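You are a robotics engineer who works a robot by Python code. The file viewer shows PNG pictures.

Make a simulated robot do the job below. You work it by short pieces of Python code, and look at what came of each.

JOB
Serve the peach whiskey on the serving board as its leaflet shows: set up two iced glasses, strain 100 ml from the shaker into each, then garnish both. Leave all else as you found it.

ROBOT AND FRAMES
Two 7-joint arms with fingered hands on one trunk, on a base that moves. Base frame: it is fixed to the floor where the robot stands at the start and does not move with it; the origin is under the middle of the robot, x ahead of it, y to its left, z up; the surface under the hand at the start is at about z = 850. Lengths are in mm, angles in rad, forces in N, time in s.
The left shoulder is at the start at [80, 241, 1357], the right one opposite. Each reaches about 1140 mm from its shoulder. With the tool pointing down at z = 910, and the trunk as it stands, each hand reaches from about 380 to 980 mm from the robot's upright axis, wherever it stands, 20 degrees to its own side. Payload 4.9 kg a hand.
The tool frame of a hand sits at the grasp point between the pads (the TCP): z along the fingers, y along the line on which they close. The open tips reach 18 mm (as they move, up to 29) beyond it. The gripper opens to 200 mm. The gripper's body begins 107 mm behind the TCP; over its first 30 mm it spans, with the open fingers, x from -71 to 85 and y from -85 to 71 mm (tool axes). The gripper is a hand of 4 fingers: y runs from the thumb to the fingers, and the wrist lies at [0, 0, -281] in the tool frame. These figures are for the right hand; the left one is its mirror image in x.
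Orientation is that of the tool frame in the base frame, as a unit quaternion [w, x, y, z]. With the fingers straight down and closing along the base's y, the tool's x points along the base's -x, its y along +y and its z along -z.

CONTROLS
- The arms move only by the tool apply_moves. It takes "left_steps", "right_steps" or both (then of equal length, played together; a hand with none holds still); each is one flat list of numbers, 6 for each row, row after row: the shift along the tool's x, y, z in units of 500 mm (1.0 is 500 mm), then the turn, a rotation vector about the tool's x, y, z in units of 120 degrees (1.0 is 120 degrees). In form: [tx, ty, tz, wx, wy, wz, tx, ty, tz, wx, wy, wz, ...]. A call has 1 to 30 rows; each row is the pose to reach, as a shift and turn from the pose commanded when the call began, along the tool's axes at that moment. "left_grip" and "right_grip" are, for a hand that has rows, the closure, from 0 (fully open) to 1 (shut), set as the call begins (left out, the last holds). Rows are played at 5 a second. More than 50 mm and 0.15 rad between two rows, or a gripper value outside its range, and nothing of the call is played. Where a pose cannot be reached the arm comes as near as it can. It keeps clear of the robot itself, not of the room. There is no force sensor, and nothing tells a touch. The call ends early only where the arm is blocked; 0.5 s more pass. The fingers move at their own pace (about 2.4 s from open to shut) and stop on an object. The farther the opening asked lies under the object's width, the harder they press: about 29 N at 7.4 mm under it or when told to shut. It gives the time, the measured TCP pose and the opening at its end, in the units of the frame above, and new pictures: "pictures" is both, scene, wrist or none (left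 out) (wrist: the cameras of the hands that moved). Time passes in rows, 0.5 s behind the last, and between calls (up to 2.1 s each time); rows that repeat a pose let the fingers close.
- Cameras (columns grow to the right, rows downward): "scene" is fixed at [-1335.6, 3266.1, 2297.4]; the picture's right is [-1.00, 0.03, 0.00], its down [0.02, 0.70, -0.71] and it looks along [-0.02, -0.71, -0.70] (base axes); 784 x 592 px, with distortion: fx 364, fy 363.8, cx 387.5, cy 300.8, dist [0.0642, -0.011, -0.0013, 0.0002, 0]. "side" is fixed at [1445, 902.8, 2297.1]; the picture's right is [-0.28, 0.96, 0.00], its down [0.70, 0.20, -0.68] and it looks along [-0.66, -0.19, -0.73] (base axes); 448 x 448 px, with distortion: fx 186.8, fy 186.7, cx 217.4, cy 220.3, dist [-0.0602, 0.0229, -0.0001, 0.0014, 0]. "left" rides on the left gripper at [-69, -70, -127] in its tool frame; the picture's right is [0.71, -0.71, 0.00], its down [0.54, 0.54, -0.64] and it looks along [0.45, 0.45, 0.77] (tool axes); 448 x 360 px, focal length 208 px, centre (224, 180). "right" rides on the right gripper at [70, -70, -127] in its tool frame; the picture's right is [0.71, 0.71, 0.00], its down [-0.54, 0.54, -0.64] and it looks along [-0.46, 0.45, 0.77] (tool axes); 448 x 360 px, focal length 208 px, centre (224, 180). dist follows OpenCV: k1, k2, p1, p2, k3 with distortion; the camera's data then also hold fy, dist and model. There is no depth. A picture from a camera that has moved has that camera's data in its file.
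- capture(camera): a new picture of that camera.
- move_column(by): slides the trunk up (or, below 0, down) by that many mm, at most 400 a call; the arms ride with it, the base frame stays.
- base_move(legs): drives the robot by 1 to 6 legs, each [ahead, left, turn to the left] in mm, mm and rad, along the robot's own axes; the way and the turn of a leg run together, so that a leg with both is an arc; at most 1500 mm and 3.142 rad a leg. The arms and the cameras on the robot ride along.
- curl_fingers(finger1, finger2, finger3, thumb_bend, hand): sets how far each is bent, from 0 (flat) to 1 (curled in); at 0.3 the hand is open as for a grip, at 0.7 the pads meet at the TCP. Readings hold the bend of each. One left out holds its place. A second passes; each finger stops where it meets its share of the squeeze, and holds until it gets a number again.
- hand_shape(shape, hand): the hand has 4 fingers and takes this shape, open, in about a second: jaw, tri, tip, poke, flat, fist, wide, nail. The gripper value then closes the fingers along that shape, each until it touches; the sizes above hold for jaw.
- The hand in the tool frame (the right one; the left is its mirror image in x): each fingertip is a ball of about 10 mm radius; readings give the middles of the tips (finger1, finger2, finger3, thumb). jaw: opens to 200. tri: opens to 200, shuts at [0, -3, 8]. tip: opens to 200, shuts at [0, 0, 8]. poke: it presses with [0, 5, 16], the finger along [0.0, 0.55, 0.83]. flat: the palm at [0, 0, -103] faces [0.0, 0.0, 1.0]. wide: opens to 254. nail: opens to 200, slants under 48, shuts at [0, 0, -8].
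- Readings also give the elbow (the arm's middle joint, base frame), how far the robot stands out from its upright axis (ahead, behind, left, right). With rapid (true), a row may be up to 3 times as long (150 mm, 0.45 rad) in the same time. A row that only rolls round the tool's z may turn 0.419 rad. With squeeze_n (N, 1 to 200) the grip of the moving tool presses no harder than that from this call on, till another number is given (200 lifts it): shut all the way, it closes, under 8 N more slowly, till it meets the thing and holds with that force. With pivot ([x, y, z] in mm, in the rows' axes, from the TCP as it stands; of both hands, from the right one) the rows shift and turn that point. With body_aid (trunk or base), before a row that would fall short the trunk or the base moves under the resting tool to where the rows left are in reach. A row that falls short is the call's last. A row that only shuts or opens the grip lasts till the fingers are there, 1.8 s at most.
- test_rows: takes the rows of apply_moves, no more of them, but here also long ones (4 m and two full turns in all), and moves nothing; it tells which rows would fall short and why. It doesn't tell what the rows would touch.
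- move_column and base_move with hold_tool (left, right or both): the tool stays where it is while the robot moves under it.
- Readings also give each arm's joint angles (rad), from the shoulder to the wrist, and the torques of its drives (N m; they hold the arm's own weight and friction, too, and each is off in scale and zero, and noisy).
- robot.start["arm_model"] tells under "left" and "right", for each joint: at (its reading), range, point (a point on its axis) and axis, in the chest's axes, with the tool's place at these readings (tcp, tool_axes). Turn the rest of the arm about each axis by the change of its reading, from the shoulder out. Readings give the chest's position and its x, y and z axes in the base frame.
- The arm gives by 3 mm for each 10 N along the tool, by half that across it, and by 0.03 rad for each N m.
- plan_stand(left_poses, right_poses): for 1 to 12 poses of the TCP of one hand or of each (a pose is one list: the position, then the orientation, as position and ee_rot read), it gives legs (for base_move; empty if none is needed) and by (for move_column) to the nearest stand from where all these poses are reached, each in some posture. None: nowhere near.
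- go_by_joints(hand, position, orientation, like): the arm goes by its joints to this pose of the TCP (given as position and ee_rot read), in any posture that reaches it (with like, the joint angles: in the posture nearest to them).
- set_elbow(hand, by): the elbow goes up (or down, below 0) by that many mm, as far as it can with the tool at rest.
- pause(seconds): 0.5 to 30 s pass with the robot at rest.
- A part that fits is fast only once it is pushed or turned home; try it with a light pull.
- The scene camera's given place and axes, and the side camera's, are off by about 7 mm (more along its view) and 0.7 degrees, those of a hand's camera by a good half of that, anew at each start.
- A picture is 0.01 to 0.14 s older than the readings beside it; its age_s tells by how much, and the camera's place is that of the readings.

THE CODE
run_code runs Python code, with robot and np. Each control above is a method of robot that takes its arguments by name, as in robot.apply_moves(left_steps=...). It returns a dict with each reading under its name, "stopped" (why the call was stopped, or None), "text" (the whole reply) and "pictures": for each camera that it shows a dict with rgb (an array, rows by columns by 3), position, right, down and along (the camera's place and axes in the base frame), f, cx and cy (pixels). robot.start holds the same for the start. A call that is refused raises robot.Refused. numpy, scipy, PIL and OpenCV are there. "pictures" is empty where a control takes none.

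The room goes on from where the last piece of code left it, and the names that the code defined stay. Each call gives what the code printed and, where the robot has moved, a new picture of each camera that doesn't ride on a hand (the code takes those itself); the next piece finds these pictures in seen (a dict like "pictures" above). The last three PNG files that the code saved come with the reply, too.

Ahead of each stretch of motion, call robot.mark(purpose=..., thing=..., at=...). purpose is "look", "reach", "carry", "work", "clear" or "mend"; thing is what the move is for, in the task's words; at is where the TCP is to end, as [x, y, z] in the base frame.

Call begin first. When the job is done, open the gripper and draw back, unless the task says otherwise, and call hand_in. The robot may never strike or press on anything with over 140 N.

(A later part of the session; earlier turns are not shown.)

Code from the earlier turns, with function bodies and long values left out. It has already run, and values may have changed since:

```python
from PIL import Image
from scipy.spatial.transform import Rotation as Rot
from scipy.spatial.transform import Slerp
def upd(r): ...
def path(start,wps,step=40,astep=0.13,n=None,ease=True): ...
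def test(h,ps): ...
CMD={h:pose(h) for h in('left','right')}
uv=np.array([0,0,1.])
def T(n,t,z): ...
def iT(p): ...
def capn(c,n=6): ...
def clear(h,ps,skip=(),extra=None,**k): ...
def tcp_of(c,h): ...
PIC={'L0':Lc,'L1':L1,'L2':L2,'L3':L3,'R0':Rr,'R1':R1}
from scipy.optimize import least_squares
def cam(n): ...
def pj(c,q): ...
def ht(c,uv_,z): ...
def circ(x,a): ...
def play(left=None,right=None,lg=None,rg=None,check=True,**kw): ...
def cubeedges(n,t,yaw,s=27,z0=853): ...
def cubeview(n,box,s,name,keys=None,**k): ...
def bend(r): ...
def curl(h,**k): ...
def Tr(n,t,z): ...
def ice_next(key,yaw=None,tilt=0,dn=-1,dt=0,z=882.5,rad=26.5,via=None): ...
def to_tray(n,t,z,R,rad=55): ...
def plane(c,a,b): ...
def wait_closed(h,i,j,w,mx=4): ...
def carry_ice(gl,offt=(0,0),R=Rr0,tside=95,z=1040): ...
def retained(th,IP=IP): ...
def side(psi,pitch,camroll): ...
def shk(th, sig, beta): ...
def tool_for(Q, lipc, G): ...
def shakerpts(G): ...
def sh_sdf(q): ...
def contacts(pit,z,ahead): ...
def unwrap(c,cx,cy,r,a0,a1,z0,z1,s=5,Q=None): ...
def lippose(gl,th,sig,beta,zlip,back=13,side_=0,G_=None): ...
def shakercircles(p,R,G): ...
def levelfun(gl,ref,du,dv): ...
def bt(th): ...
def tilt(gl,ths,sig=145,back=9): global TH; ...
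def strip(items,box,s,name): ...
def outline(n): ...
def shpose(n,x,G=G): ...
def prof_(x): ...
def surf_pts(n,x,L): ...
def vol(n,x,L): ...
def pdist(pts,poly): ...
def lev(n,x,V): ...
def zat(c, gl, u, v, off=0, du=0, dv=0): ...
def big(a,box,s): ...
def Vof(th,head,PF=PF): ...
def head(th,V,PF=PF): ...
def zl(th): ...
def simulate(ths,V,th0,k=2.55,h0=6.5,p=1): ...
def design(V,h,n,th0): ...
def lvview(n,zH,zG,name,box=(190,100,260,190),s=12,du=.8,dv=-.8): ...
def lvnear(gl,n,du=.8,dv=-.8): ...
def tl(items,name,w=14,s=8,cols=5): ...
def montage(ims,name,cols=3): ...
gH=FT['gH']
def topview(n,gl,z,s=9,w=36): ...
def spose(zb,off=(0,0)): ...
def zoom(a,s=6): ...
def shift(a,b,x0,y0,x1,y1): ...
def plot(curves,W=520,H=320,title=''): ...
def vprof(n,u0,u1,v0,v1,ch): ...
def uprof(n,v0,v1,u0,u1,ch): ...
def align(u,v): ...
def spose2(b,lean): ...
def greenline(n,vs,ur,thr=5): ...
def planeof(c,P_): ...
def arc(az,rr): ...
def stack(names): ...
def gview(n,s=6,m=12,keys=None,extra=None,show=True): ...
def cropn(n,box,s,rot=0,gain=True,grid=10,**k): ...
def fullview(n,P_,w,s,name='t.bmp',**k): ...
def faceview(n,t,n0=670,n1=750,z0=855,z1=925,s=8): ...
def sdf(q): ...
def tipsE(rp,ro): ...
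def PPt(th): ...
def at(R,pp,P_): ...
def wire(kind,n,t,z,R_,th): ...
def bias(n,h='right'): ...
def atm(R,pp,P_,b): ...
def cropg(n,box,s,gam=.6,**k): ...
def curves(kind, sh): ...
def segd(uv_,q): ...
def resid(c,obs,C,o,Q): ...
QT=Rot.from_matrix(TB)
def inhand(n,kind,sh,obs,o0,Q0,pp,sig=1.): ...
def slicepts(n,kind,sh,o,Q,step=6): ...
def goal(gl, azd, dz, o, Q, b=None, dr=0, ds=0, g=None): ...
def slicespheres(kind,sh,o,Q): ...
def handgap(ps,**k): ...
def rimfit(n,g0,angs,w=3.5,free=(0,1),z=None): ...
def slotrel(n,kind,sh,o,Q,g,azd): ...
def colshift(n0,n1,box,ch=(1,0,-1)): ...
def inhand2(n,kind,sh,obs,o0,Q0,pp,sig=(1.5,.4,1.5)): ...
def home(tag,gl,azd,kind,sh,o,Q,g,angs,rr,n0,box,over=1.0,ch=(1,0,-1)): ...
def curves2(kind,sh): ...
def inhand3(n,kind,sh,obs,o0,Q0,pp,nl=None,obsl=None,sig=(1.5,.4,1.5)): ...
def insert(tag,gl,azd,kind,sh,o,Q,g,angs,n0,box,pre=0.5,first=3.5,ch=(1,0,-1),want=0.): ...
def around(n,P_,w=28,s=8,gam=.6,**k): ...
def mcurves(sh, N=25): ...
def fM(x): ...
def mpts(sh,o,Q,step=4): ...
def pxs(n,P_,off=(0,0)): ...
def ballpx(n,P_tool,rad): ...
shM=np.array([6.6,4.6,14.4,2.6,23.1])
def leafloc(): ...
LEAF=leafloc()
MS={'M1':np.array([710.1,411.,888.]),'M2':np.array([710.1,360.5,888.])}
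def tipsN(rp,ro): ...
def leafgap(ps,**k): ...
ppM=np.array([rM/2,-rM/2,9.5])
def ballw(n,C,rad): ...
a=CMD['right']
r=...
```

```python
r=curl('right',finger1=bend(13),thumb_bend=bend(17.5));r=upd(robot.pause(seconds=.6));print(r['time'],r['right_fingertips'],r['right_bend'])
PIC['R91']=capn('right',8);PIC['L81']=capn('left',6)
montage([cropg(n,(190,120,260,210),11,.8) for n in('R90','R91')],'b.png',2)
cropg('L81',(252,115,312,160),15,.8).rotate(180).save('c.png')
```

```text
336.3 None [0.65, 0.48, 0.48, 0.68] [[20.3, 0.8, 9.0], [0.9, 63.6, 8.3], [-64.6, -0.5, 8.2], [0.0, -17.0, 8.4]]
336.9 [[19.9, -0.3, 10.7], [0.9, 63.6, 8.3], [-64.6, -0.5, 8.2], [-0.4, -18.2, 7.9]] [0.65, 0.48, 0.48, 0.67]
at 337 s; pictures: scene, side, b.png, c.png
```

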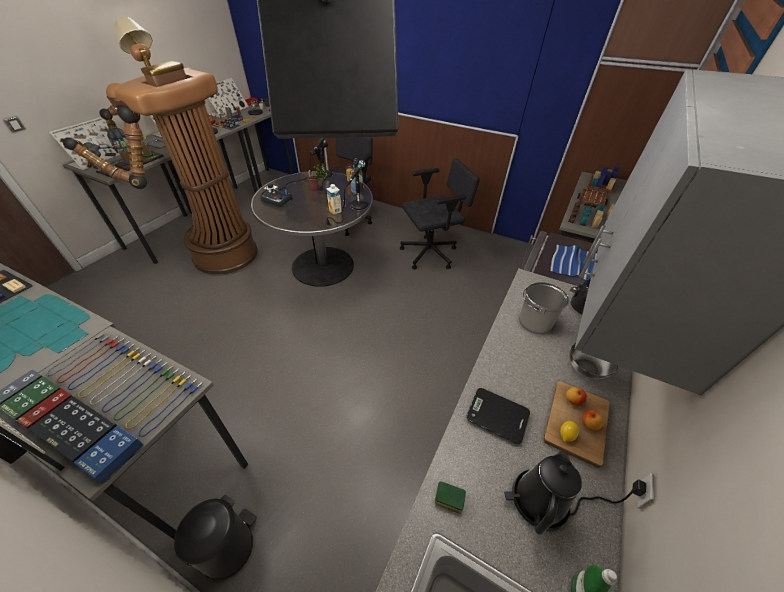

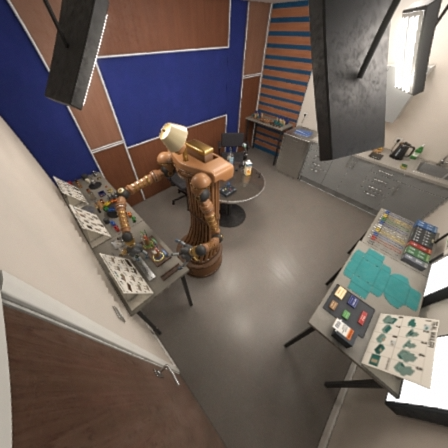

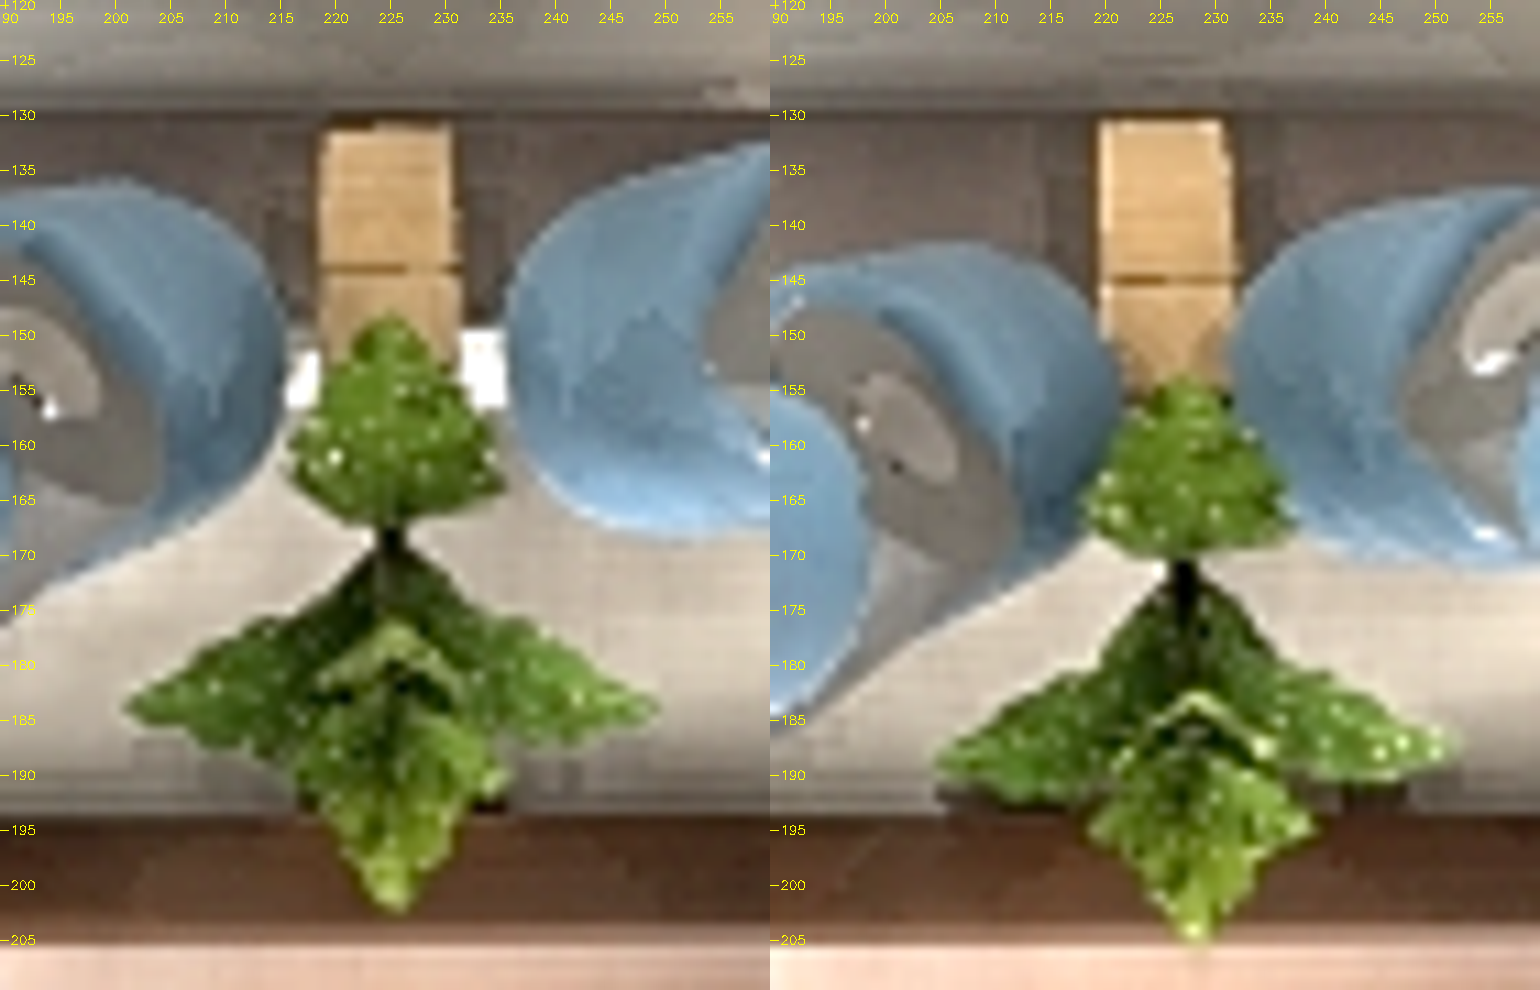

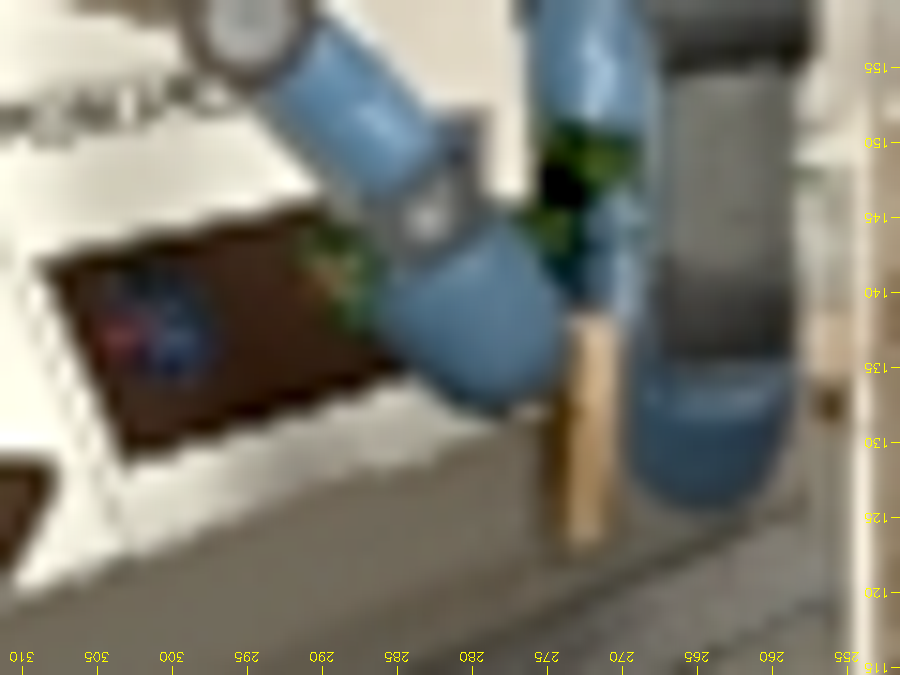

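```python
def bp(n,uv_,ax,val):
    c=cam(n);o=iT(c['position']);d=ht(c,[uv_],0.)[0]-o;return o+d*(val-o[ax])/d[ax]
def clipmodel(n,F,plate_v,zs=890.):
    # clip frame = table axes while it stands on the rack; origin at the slot's top
    n0=bp(n,(225,plate_v),2,zs)[0];j=(bp(n,F['j1'],2,zs)+bp(n,F['j2'],2,zs))/2;O=np.array([(n0+j[0]-6.7)/2,j[1],zs]);print('plate n',n0.round(1),'junction',j.round(1))
    M={}
    for k,v in F.items():
        ax,val={'b':(0,O[0]+6.7),'j':(2,zs),'n':(2,zs+34),'t':(0,O[0]),'u':(2,zs+55)}[k[0]];M[k]=bp(n,v,ax,val)-O
    p,R=tcp_of(PIC[n],'right');return M,R.inv().apply(T(*O)-p),R.inv()*QT
def cliptrack(n,F,M,o0,Q0,pl=(0,0,11.),sig=(2.,2.,.8)):
    c=cam(n);p,R=tcp_of(PIC[n],'right');pl=np.array(pl,float)
    def ps_(x): Q=Q0*Rot.from_rotvec(x[3:]);return o0+Q0.apply(pl+x[:3])-Q.apply(pl),Q
    def f(x):
        o,Q=ps_(x);return np.r_[np.concatenate([(pj(c,iT(p+R.apply(o+Q.apply(M[k])))[None])[0]-v)/(.25 if k[0] in 'bj' else .5) for k,v in F.items()]),x[:3]/np.array(sig),x[3:]/.2]
    s=least_squares(f,np.zeros(6));print('shift',s.x[:3].round(2),'rot',np.degrees(s.x[3:]).round(1),'res',s.fun[:-6].round(1));return ps_(s.x)
F90={'b1':(218.9,131.),'b2':(230.6,131.),'j1':(218.5,144.),'j2':(231.3,144.),'n':(225,148),'t1':(200.6,183.7),'t2':(249.6,183.7),'u':(225.3,202.5)}
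F91={'b1':(219.3,130.3),'b2':(230.8,130.3),'j1':(219.4,145.2),'j2':(232.1,144.9),'n':(227.7,153.3),'t1':(204.3,189),'t2':(252.5,186.7),'u':(228.3,205.7)}
MM1,o0,Q0=clipmodel('R90',F90,150.7);print({k:v.round(1).tolist() for k,v in MM1.items()},o0.round(1))
oM,QM=cliptrack('R91',F91,MM1,o0,Q0)
def goalM(g,dz,o,Q,b,dr=0.,ds=0.,R=None):
    # slot's top dz over the rim's back point, clip upright
    R=QT*Q.inv() if R is None else R
    return (T(g[0]+28.05+dr,g[1]+ds,g[2]+dz)-R.apply(o)+b,R)
bH=T(.5,-2.5,1.5);hv=goalM(gH,22+9,oM,QM,bH);a=CMD['right'];S=Slerp([0,1],Rot.concatenate([a[1],hv[1]]))
print(np.degrees(iT((hv[1]*a[1].inv()).as_rotvec())).round(1),iT(hv[0]).round(1))
ps=[(a[0]+T(0,0,z),a[1]) for z in(3,10,22,42)]
ps+=path(ps[-1],[(a[0]+T(-2,8,95),S(.2)),(T(672,462,1078),S(.6)),(T(622,489,1090),S(.95)),(hv[0]+T(4,0,11),hv[1]),hv],step=32)
cp=np.vstack([v[::6] for v in mcurves(shM).values()]);ex=np.c_[oM+QM.apply(np.vstack([cp,LEAF])),np.zeros(len(cp)+len(LEAF))]
M1home=MS.pop('M1')
print(len(ps),test('right',ps));print(clear('right',ps[3:],tips=tipsN(19,64.5),extra=ex),leafgap(ps,tips=tipsN(19,64.5)),handgap(ps,tips=tipsN(19,64.5)))
```

```text
plate n 707.4 junction [713.9 408.7 890. ]
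{'b1': [6.7, 5.3, -23.0], 'b2': [6.7, -5.3, -23.0], 'j1': [6.6, 5.3, 0.0], 'j2': [6.5, -5.3, 0.0], 'n': [23.2, 0.2, 34.0], 't1': [0.0, 16.9, 42.3], 't2': [0.0, -16.7, 42.4], 'u': [-5.4, 0.1, 55.0]} [ 8.3 -8.  19.5]
shift [-1.5 -1.2 -0.2] rot [ 1.6 -4.   0.7] res [-0.9  0.7  0.1 -0.4  0.4 -0.2  0.7 -0.2 -0.5  0.1 -0.7 -1.8 -0.9  0.2
  1.3  1.6]
[-1.7  4.  -0.9] [ 584.3  493.9 1070.1]
13 every row is in reach
right fingertips at the last pose, as now bent (base frame): [[757.0, 118.0, 1060.0], [691.0, 121.0, 1067.0], [737.0, 199.0, 1064.0], [770.0, 141.0, 1061.0]]
{'glassH': (10, 9), 'glassG': (40, 0), 'table': (60, 0), 'rack': (56, 0), 'leaflet': (58, 0), 'plate': (22, 0), 'PG': (56, 0), 'LH': (18, 9), 'strawH': (23, 9), 'PH': (19, 9)} {'M2': (1.7, 1)} 94.99399920693887
at 337 s; pictures: scene, side
```

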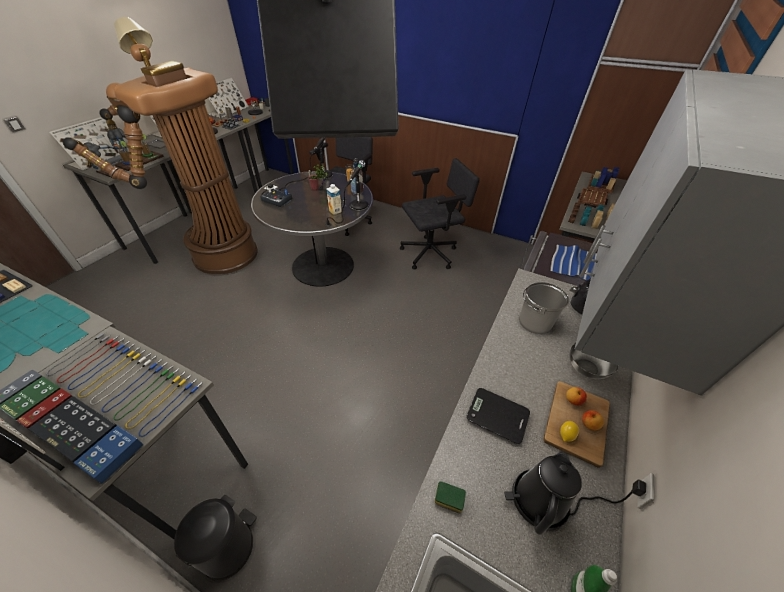

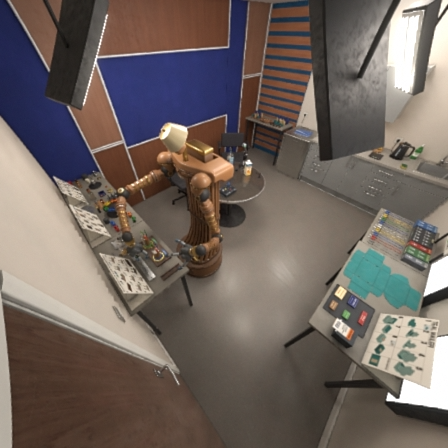

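```python
robot.mark(purpose='carry',thing='mint sprig to the back of the host glass',at=np.round(goalM(gH,0,oM,QM,bH)[0]).tolist())
r=play(right=ps);print(r['right_fingertips'])
PIC['R92']=capn('right',8);PIC['L82']=capn('left',6)
print(np.round(iT(bias('R92')),1))
g1,pts,sd=rimfit('R92',gH,list(range(-75,-12,4))+list(range(14,76,4)));print(g1,sd,len(pts))
Image.fromarray(PIC['R92']['rgb']).resize((896,720),Image.BICUBIC).save('a.png')
p,R=tcp_of(PIC['R92'],'right');fp=pxs('R92',iT(p+R.apply(oM+QM.apply(np.array(list(MM1.values()))))))
montage([cropg('R92',(185,110,265,210),10,.8),cropg('R92',(185,110,265,210),10,.8,px=np.vstack([fp,pts]))],'b.png',2)
cropg('L82',(215,165,285,235),12,.8,px=pxs('L82',mpts(shM,p+R.apply(oM),R*QM,8),(.8,-.8))).rotate(180).save('c.png')
```

```text
right t 340.2 pos [ 753.4  137.8 1071.9] err [0.4 2.3 1.8] rot err 0.004 open 10.7 q [0.084, 1.662, -1.669, 1.588, 1.723, -1.506, -2.414] elbow [500.6, -180.0, 1392.9]
[[17.7, 0.7, 9.5], [0.9, 63.6, 8.3], [-64.6, -0.5, 8.2], [0.8, -16.8, 7.5]]
[ 0.1 -1.8 -0.6]
[ 565.2  494.  1017.3   28.3] 0.15377725174054474 23
at 340 s; pictures: scene, side, a.png, b.png, c.png
```

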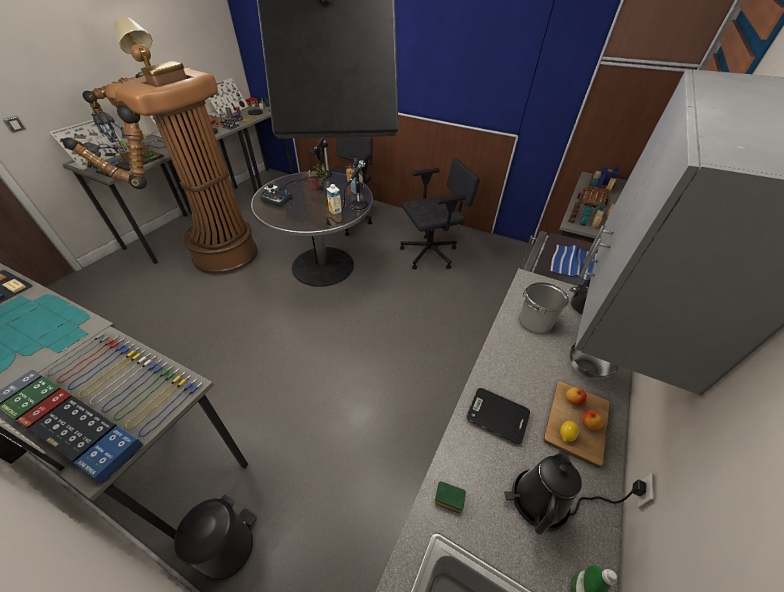

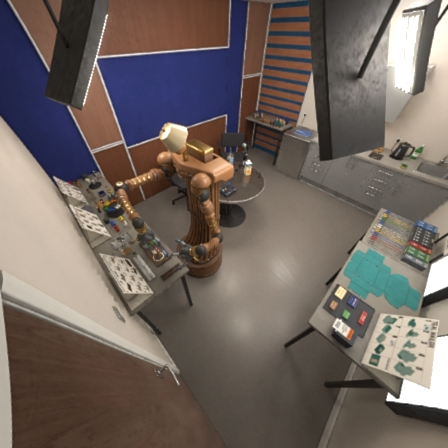

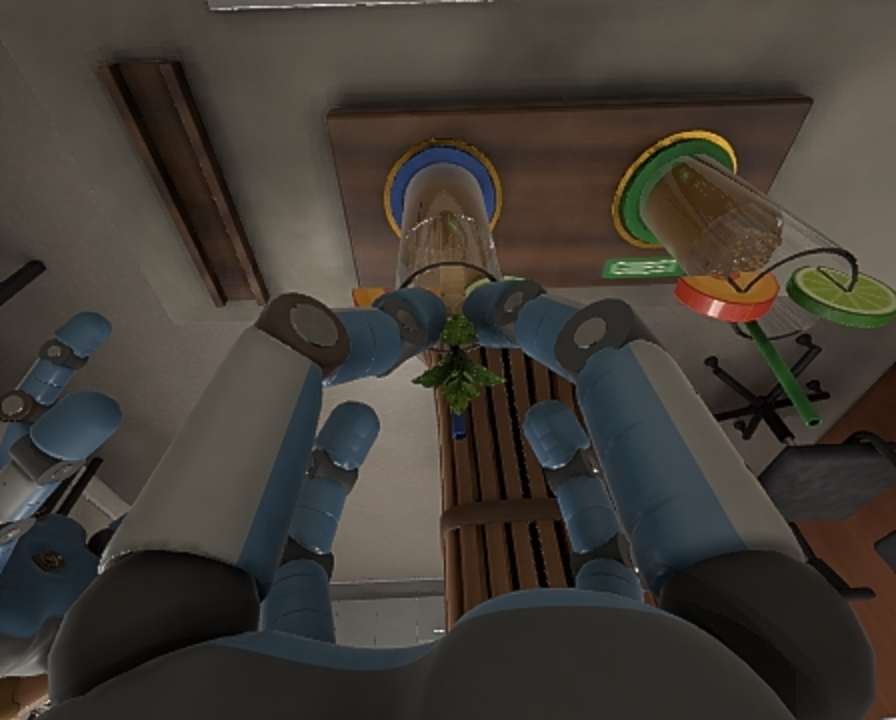

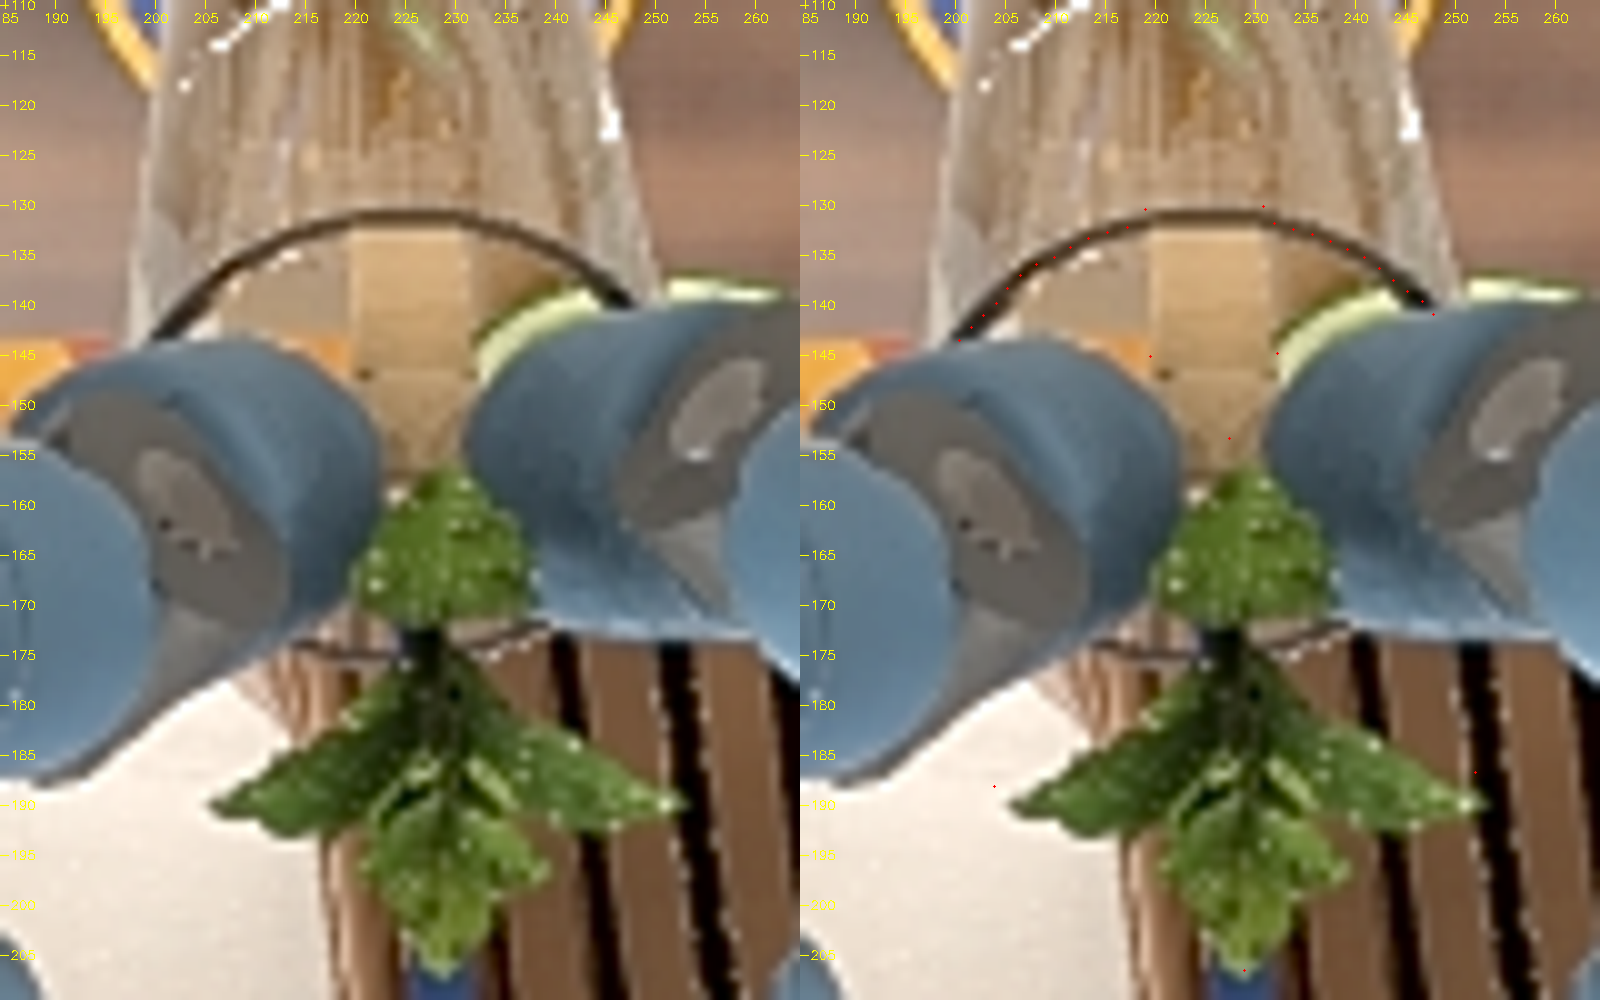

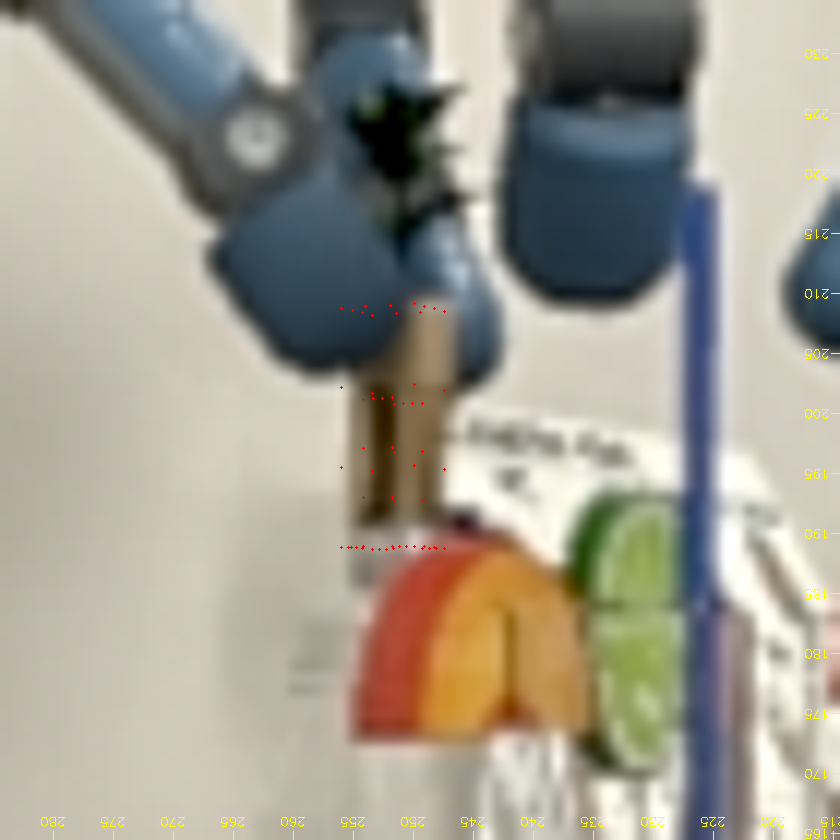

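```python
montage([cropg('R92',(212,124,240,160),24,1.),cropg('R91',(212,124,240,160),24,1.)],'a.png',2)
I=PIC['R92']['rgb'].astype(float)
print(np.round(I[127:137,222:230].mean(1)));print(np.round(I[127:137,215:218].mean(1)))
print('junction',np.round(I[143:151,222:230].mean((1,2))),np.round(PIC['R91']['rgb'][143:151,222:230].mean((1,2))),np.round(PIC['R90']['rgb'][141:149,222:230].mean((1,2))))
print('bottom',np.round(PIC['R91']['rgb'][127:135,222:230].mean((1,2))),np.round(PIC['R90']['rgb'][127:135,222:230].mean((1,2))))
gl=np.vstack([circ(np.r_[g1[:2],z,29.5],np.radians(np.arange(0,360,15.))) for z in(1017.3,985,950,915)])
montage([cropg('L82',(212,105,272,215),9,1.).rotate(180),cropg('L82',(212,105,272,215),9,1.,px=pxs('L82',gl,(.8,-.8))).rotate(180)],'b.png',2)
```

```text
[[ 99.  78.  58.]
 [ 94.  73.  53.]
 [ 98.  80.  61.]
 [ 94.  78.  64.]
 [ 41.  29.  16.]
 [ 65.  50.  33.]
 [123. 102.  77.]
 [118.  93.  64.]
 [118.  93.  63.]
 [119.  94.  63.]]
[[103.  84.  62.]
 [100.  81.  62.]
 [100.  82.  63.]
 [102.  85.  67.]
 [105.  90.  74.]
 [ 51.  39.  26.]
 [ 46.  33.  21.]
 [ 93.  77.  63.]
 [ 98.  82.  65.]
 [ 89.  73.  56.]]
junction [78. 76. 73. 71. 78. 74. 71. 68.] [52. 53. 32. 57. 52. 51. 50. 47.] [55. 55. 53. 38. 55. 52. 52. 48.]
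bottom [28. 28. 27. 14. 58. 55. 56. 58.] [31. 26. 28. 11. 27. 58. 56. 57.]
at 340 s; pictures: a.png, b.png
```

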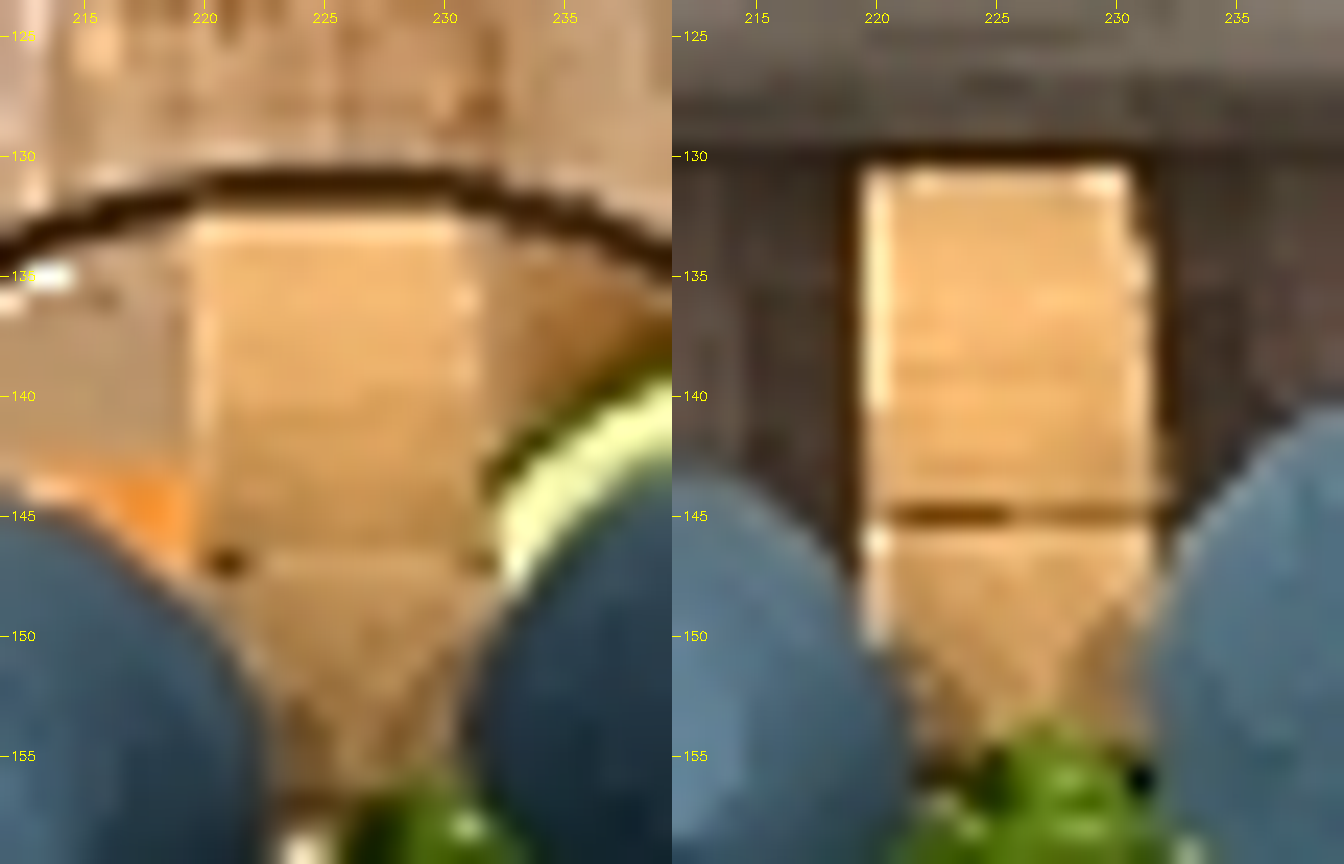

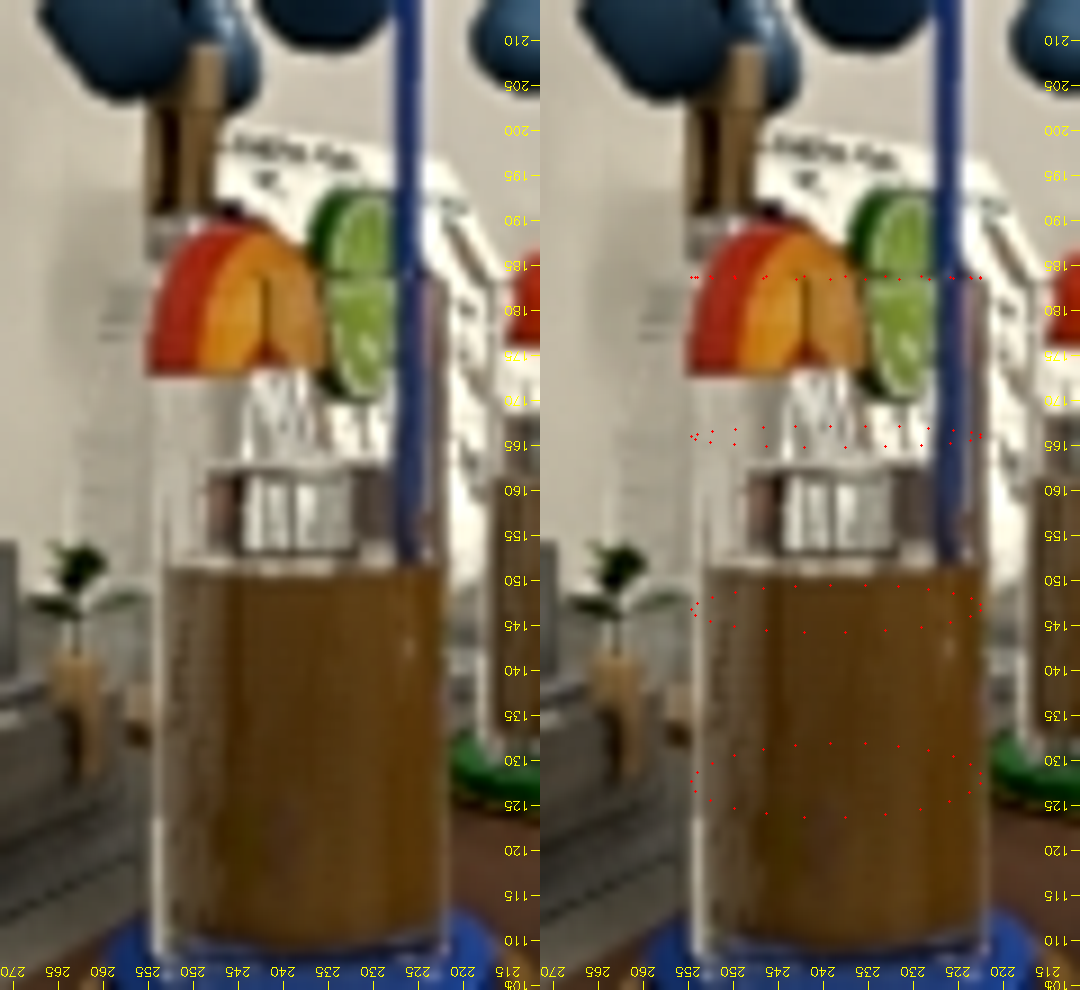

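```python
def clip2(n,F,M,o0,Q0,nl=None,FL=None,offl=(0,0),pl=(0,0,11.),sig=(2.,2.,1.2)):
    c=cam(n);p,R=tcp_of(PIC[n],'right');pl=np.array(pl,float)
    def ps_(x): Q=Q0*Rot.from_rotvec(x[3:]);return o0+Q0.apply(pl+x[:3])-Q.apply(pl),Q
    def f(x):
        o,Q=ps_(x);W=lambda m:iT(p+R.apply(o+Q.apply(m)))[None]
        rl=np.concatenate([(pj(cam(nl),W(m))[0]+offl-v)/.5 for m,v in FL]) if nl else []
        return np.r_[np.concatenate([(pj(c,W(M[k]))[0]-v)/(.25 if k[0] in 'bj' else .6) for k,v in F.items()]),rl,x[:3]/np.array(sig),x[3:]/.2]
    s=least_squares(f,np.zeros(6));print('shift',s.x[:3].round(2),'rot',np.degrees(s.x[3:]).round(1),'res',s.fun[:-6].round(1));return ps_(s.x)
def relM(n,o,Q,g,d=22.5):
    p,R=tcp_of(PIC[n],'right');out=[]
    for z in(-d,0):
        X=iT(p+R.apply(o+Q.apply([0,0,z])))-np.array(g[:3]);out.append([X[0]-28.05,X[1],X[2]])
    return np.round(out,2),np.degrees((QT.inv()*R*Q).as_rotvec()).round(1)
F92={'b1':(219.5,132.2),'b2':(230.8,132.2),'j1':(219.8,146.9),'j2':(232.3,146.8),'n':(229,155.6),'t1':(205,190),'t2':(253,190),'u':(228.7,207.5)}
FL=[((0,0,-22.5),(251.3,190.6)),((0,0,0),(251.,202.5)),((0,0,14.4),(251.,209.4))]
o2,Q2=clip2('R92',F92,MM1,oM,QM);print(*relM('R92',o2,Q2,g1))
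o3,Q3=clip2('R92',F92,MM1,oM,QM,'L82',FL,(.3,-.5));print(*relM('R92',o3,Q3,g1))
```

```text
shift [-1.8 -0.1  0.1] rot [ 0.4  0.  -1.9] res [-1.1 -0.2  0.4 -0.1  0.2  0.1  0.9  0.4 -0.   0.1 -0.8 -0.7 -1.3 -1.5
  0.9  1.4]
[[-1.4 -0.2 10.8]
 [-1.4 -0.3 33.3]] [ 0.4 -0.1 -2.3]
shift [-0.9 -0.   1.3] rot [ 0.4  0.4 -2. ] res [-1.3 -0.2  0.5 -0.1 -0.  -0.1  1.1  0.3  0.1 -0.4 -1.2 -0.5 -0.9 -1.2
  0.9  1.9 -1.  -0.8 -0.4 -0.8 -0.4  0.6]
[[-0.7 -0.1 11.9]
 [-0.6 -0.3 34.4]] [ 0.4  0.3 -2.4]
at 340 s; pictures: none, as the robot has not moved
```

```python
a=CMD['right'];Rr=Rot.from_rotvec(uv*np.radians(1.5))*a[1];sl=a[0]+a[1].apply(o3)
def atslot(sl,R,o): return (sl-R.apply(o),R)
r=play(right=[atslot(sl+T(.8,.1,-5),Slerp([0,1],Rot.concatenate([a[1],Rr]))(.6),o3),atslot(sl+T(1.,.2,-8.8),Rr,o3)]);print(r['right_fingertips'])
PIC['R93']=capn('right',8);PIC['L83']=capn('left',8)
g2,pts,sd=rimfit('R93',g1,list(range(-60,-14,3))+list(range(16,62,3)));print(g2,sd,len(pts),np.round(iT(bias('R93')),1))
print(*relM('R93',o3,Q3,g2))
p,R=tcp_of(PIC['R93'],'right');fp=pxs('R93',iT(p+R.apply(o3+Q3.apply(np.array(list(MM1.values()))))))
montage([cropg('R93',(185,110,265,210),10,.8),cropg('R93',(185,110,265,210),10,.8,px=np.vstack([fp,pts]))],'b.png',2)
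montage([cropg(n,(230,170,270,215),20,.8).rotate(180) for n in('L82','L83')],'c.png',2)
```

```text
right t 341.1 pos [ 753.8  136.6 1063.6] err [0.  1.6 2.3] rot err 0.007 open 10.7 q [0.08, 1.648, -1.676, 1.581, 1.714, -1.506, -2.449] elbow [505.6, -183.7, 1384.0]
[[17.7, 0.7, 9.5], [0.9, 63.6, 8.3], [-64.6, -0.5, 8.2], [0.8, -16.8, 7.5]]
[ 564.1  493.7 1017.3   28.3] 0.1266298944019929 19 [ 1.6 -1.6 -0.3]
[[-0.2  0.1  2.8]
 [-0.   0.  25.3]] [ 0.1  0.5 -0.6]
at 341 s; pictures: scene, side, b.png, c.png
```

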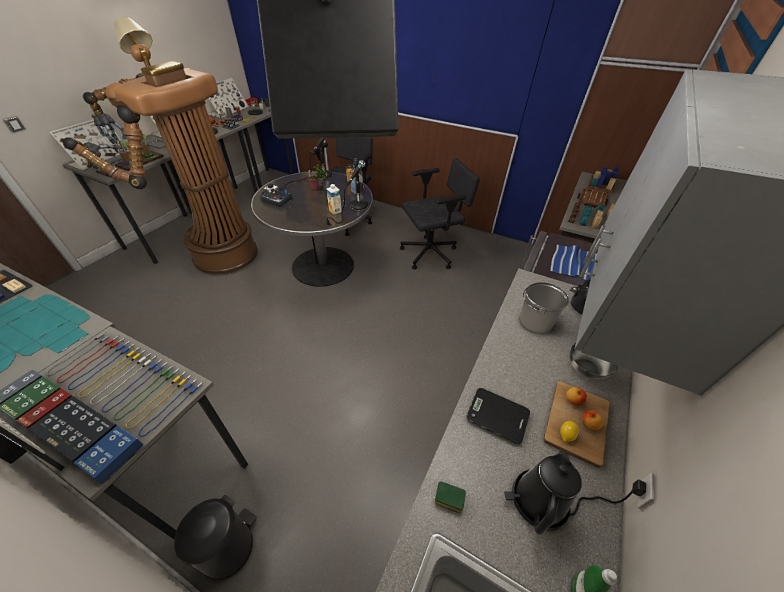

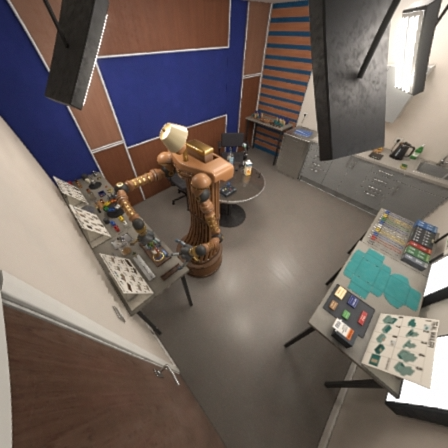

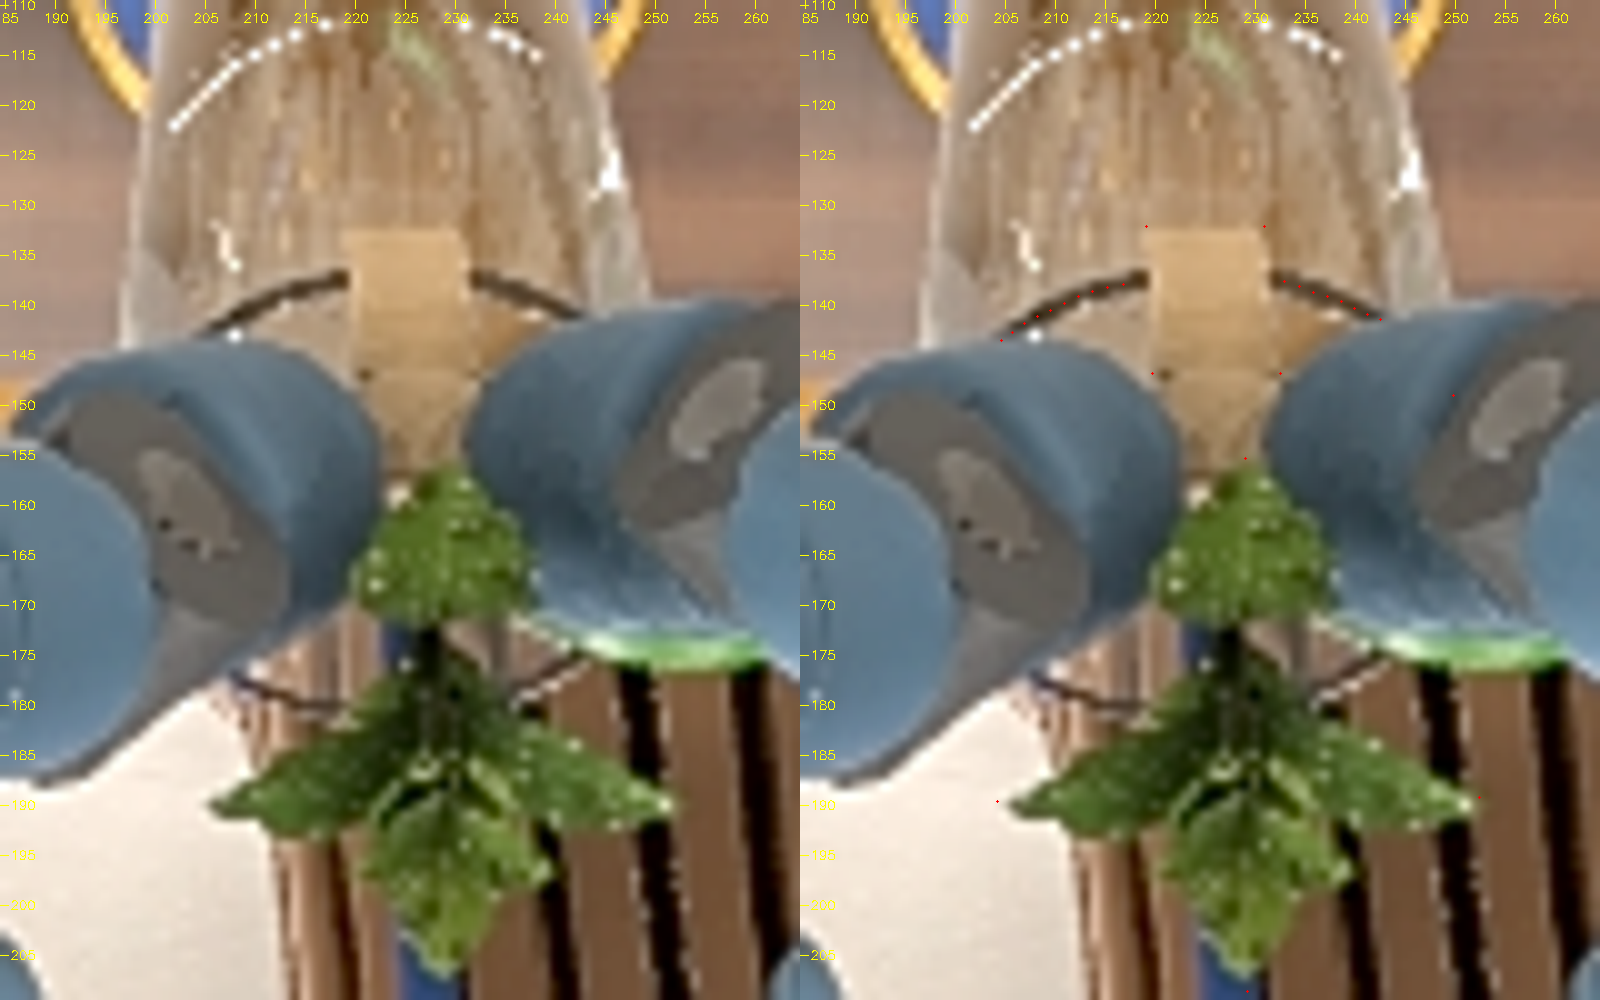

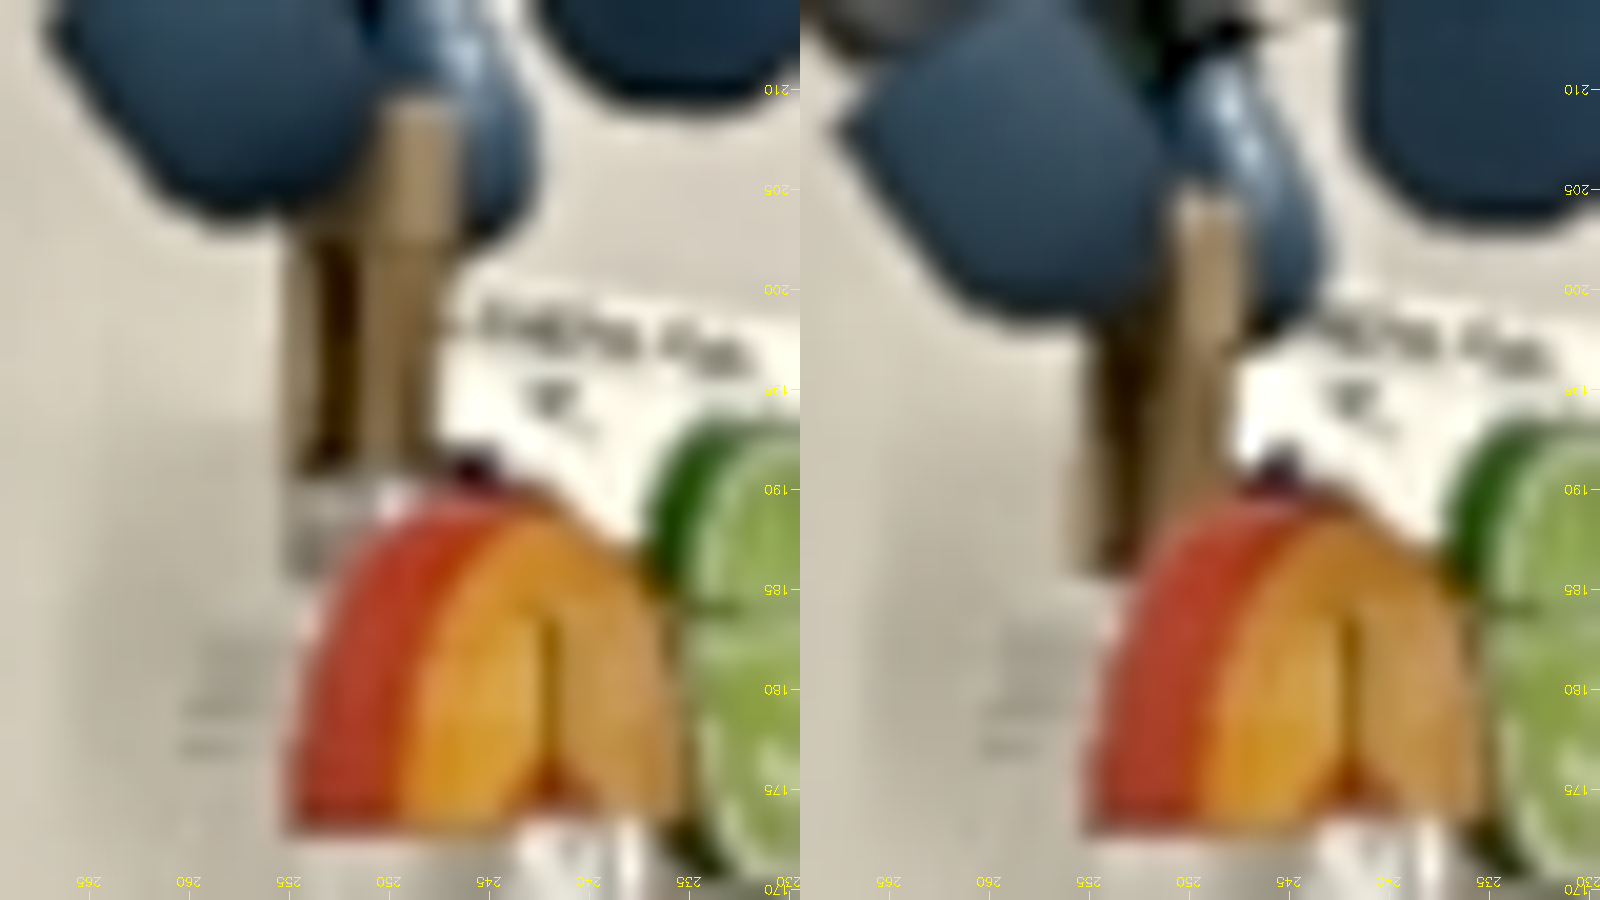

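```python
a=CMD['right'];r=play(right=[(a[0]+T(.2,0,-z),a[1]) for z in(2,4.5,7.5)]);print(r['right_fingertips'])
PIC['R94']=capn('right',8);PIC['L84']=capn('left',8)
print('leaves',colshift('R93','R94',(204,183,254,209),(-.5,1,-.5)))
g3,pts,sd=rimfit('R94',g2,list(range(-40,-14,2))+list(range(16,36,2)));print(g3,sd,len(pts),np.round(iT(bias('R94')),1))
print(*relM('R94',o3,Q3,g3),*relM('R94',o3,Q3,g2))
montage([cropg(n,(185,110,265,210),10,.8) for n in('R93','R94')],'b.png',2)
montage([cropg(n,(215,160,270,215),15,.8).rotate(180) for n in('L83','L84')],'c.png',2)
```

```text
right t 342.6 pos [ 755.3  138.2 1054.8] err [1.3 3.3 1. ] rot err 0.005 open 10.7 q [0.079, 1.641, -1.689, 1.58, 1.705, -1.491, -2.449] elbow [507.5, -182.3, 1381.6]
[[17.9, 1.7, 8.6], [0.9, 63.6, 8.3], [-64.6, -0.5, 8.2], [0.8, -16.8, 7.5]]
leaves [ 0.4 -0.7]
[ 564.3  492.2 1017.3   28.3] 0.05801264770056934 8 [ 1.4 -0.1  1.6]
[[-0.   0.1 -6.6]
 [ 0.1  0.  15.9]] [ 0.2  0.4 -0.6] [[ 0.3 -1.4 -6.6]
 [ 0.4 -1.5 15.9]] [ 0.2  0.4 -0.6]
at 343 s; pictures: scene, side, b.png, c.png
```

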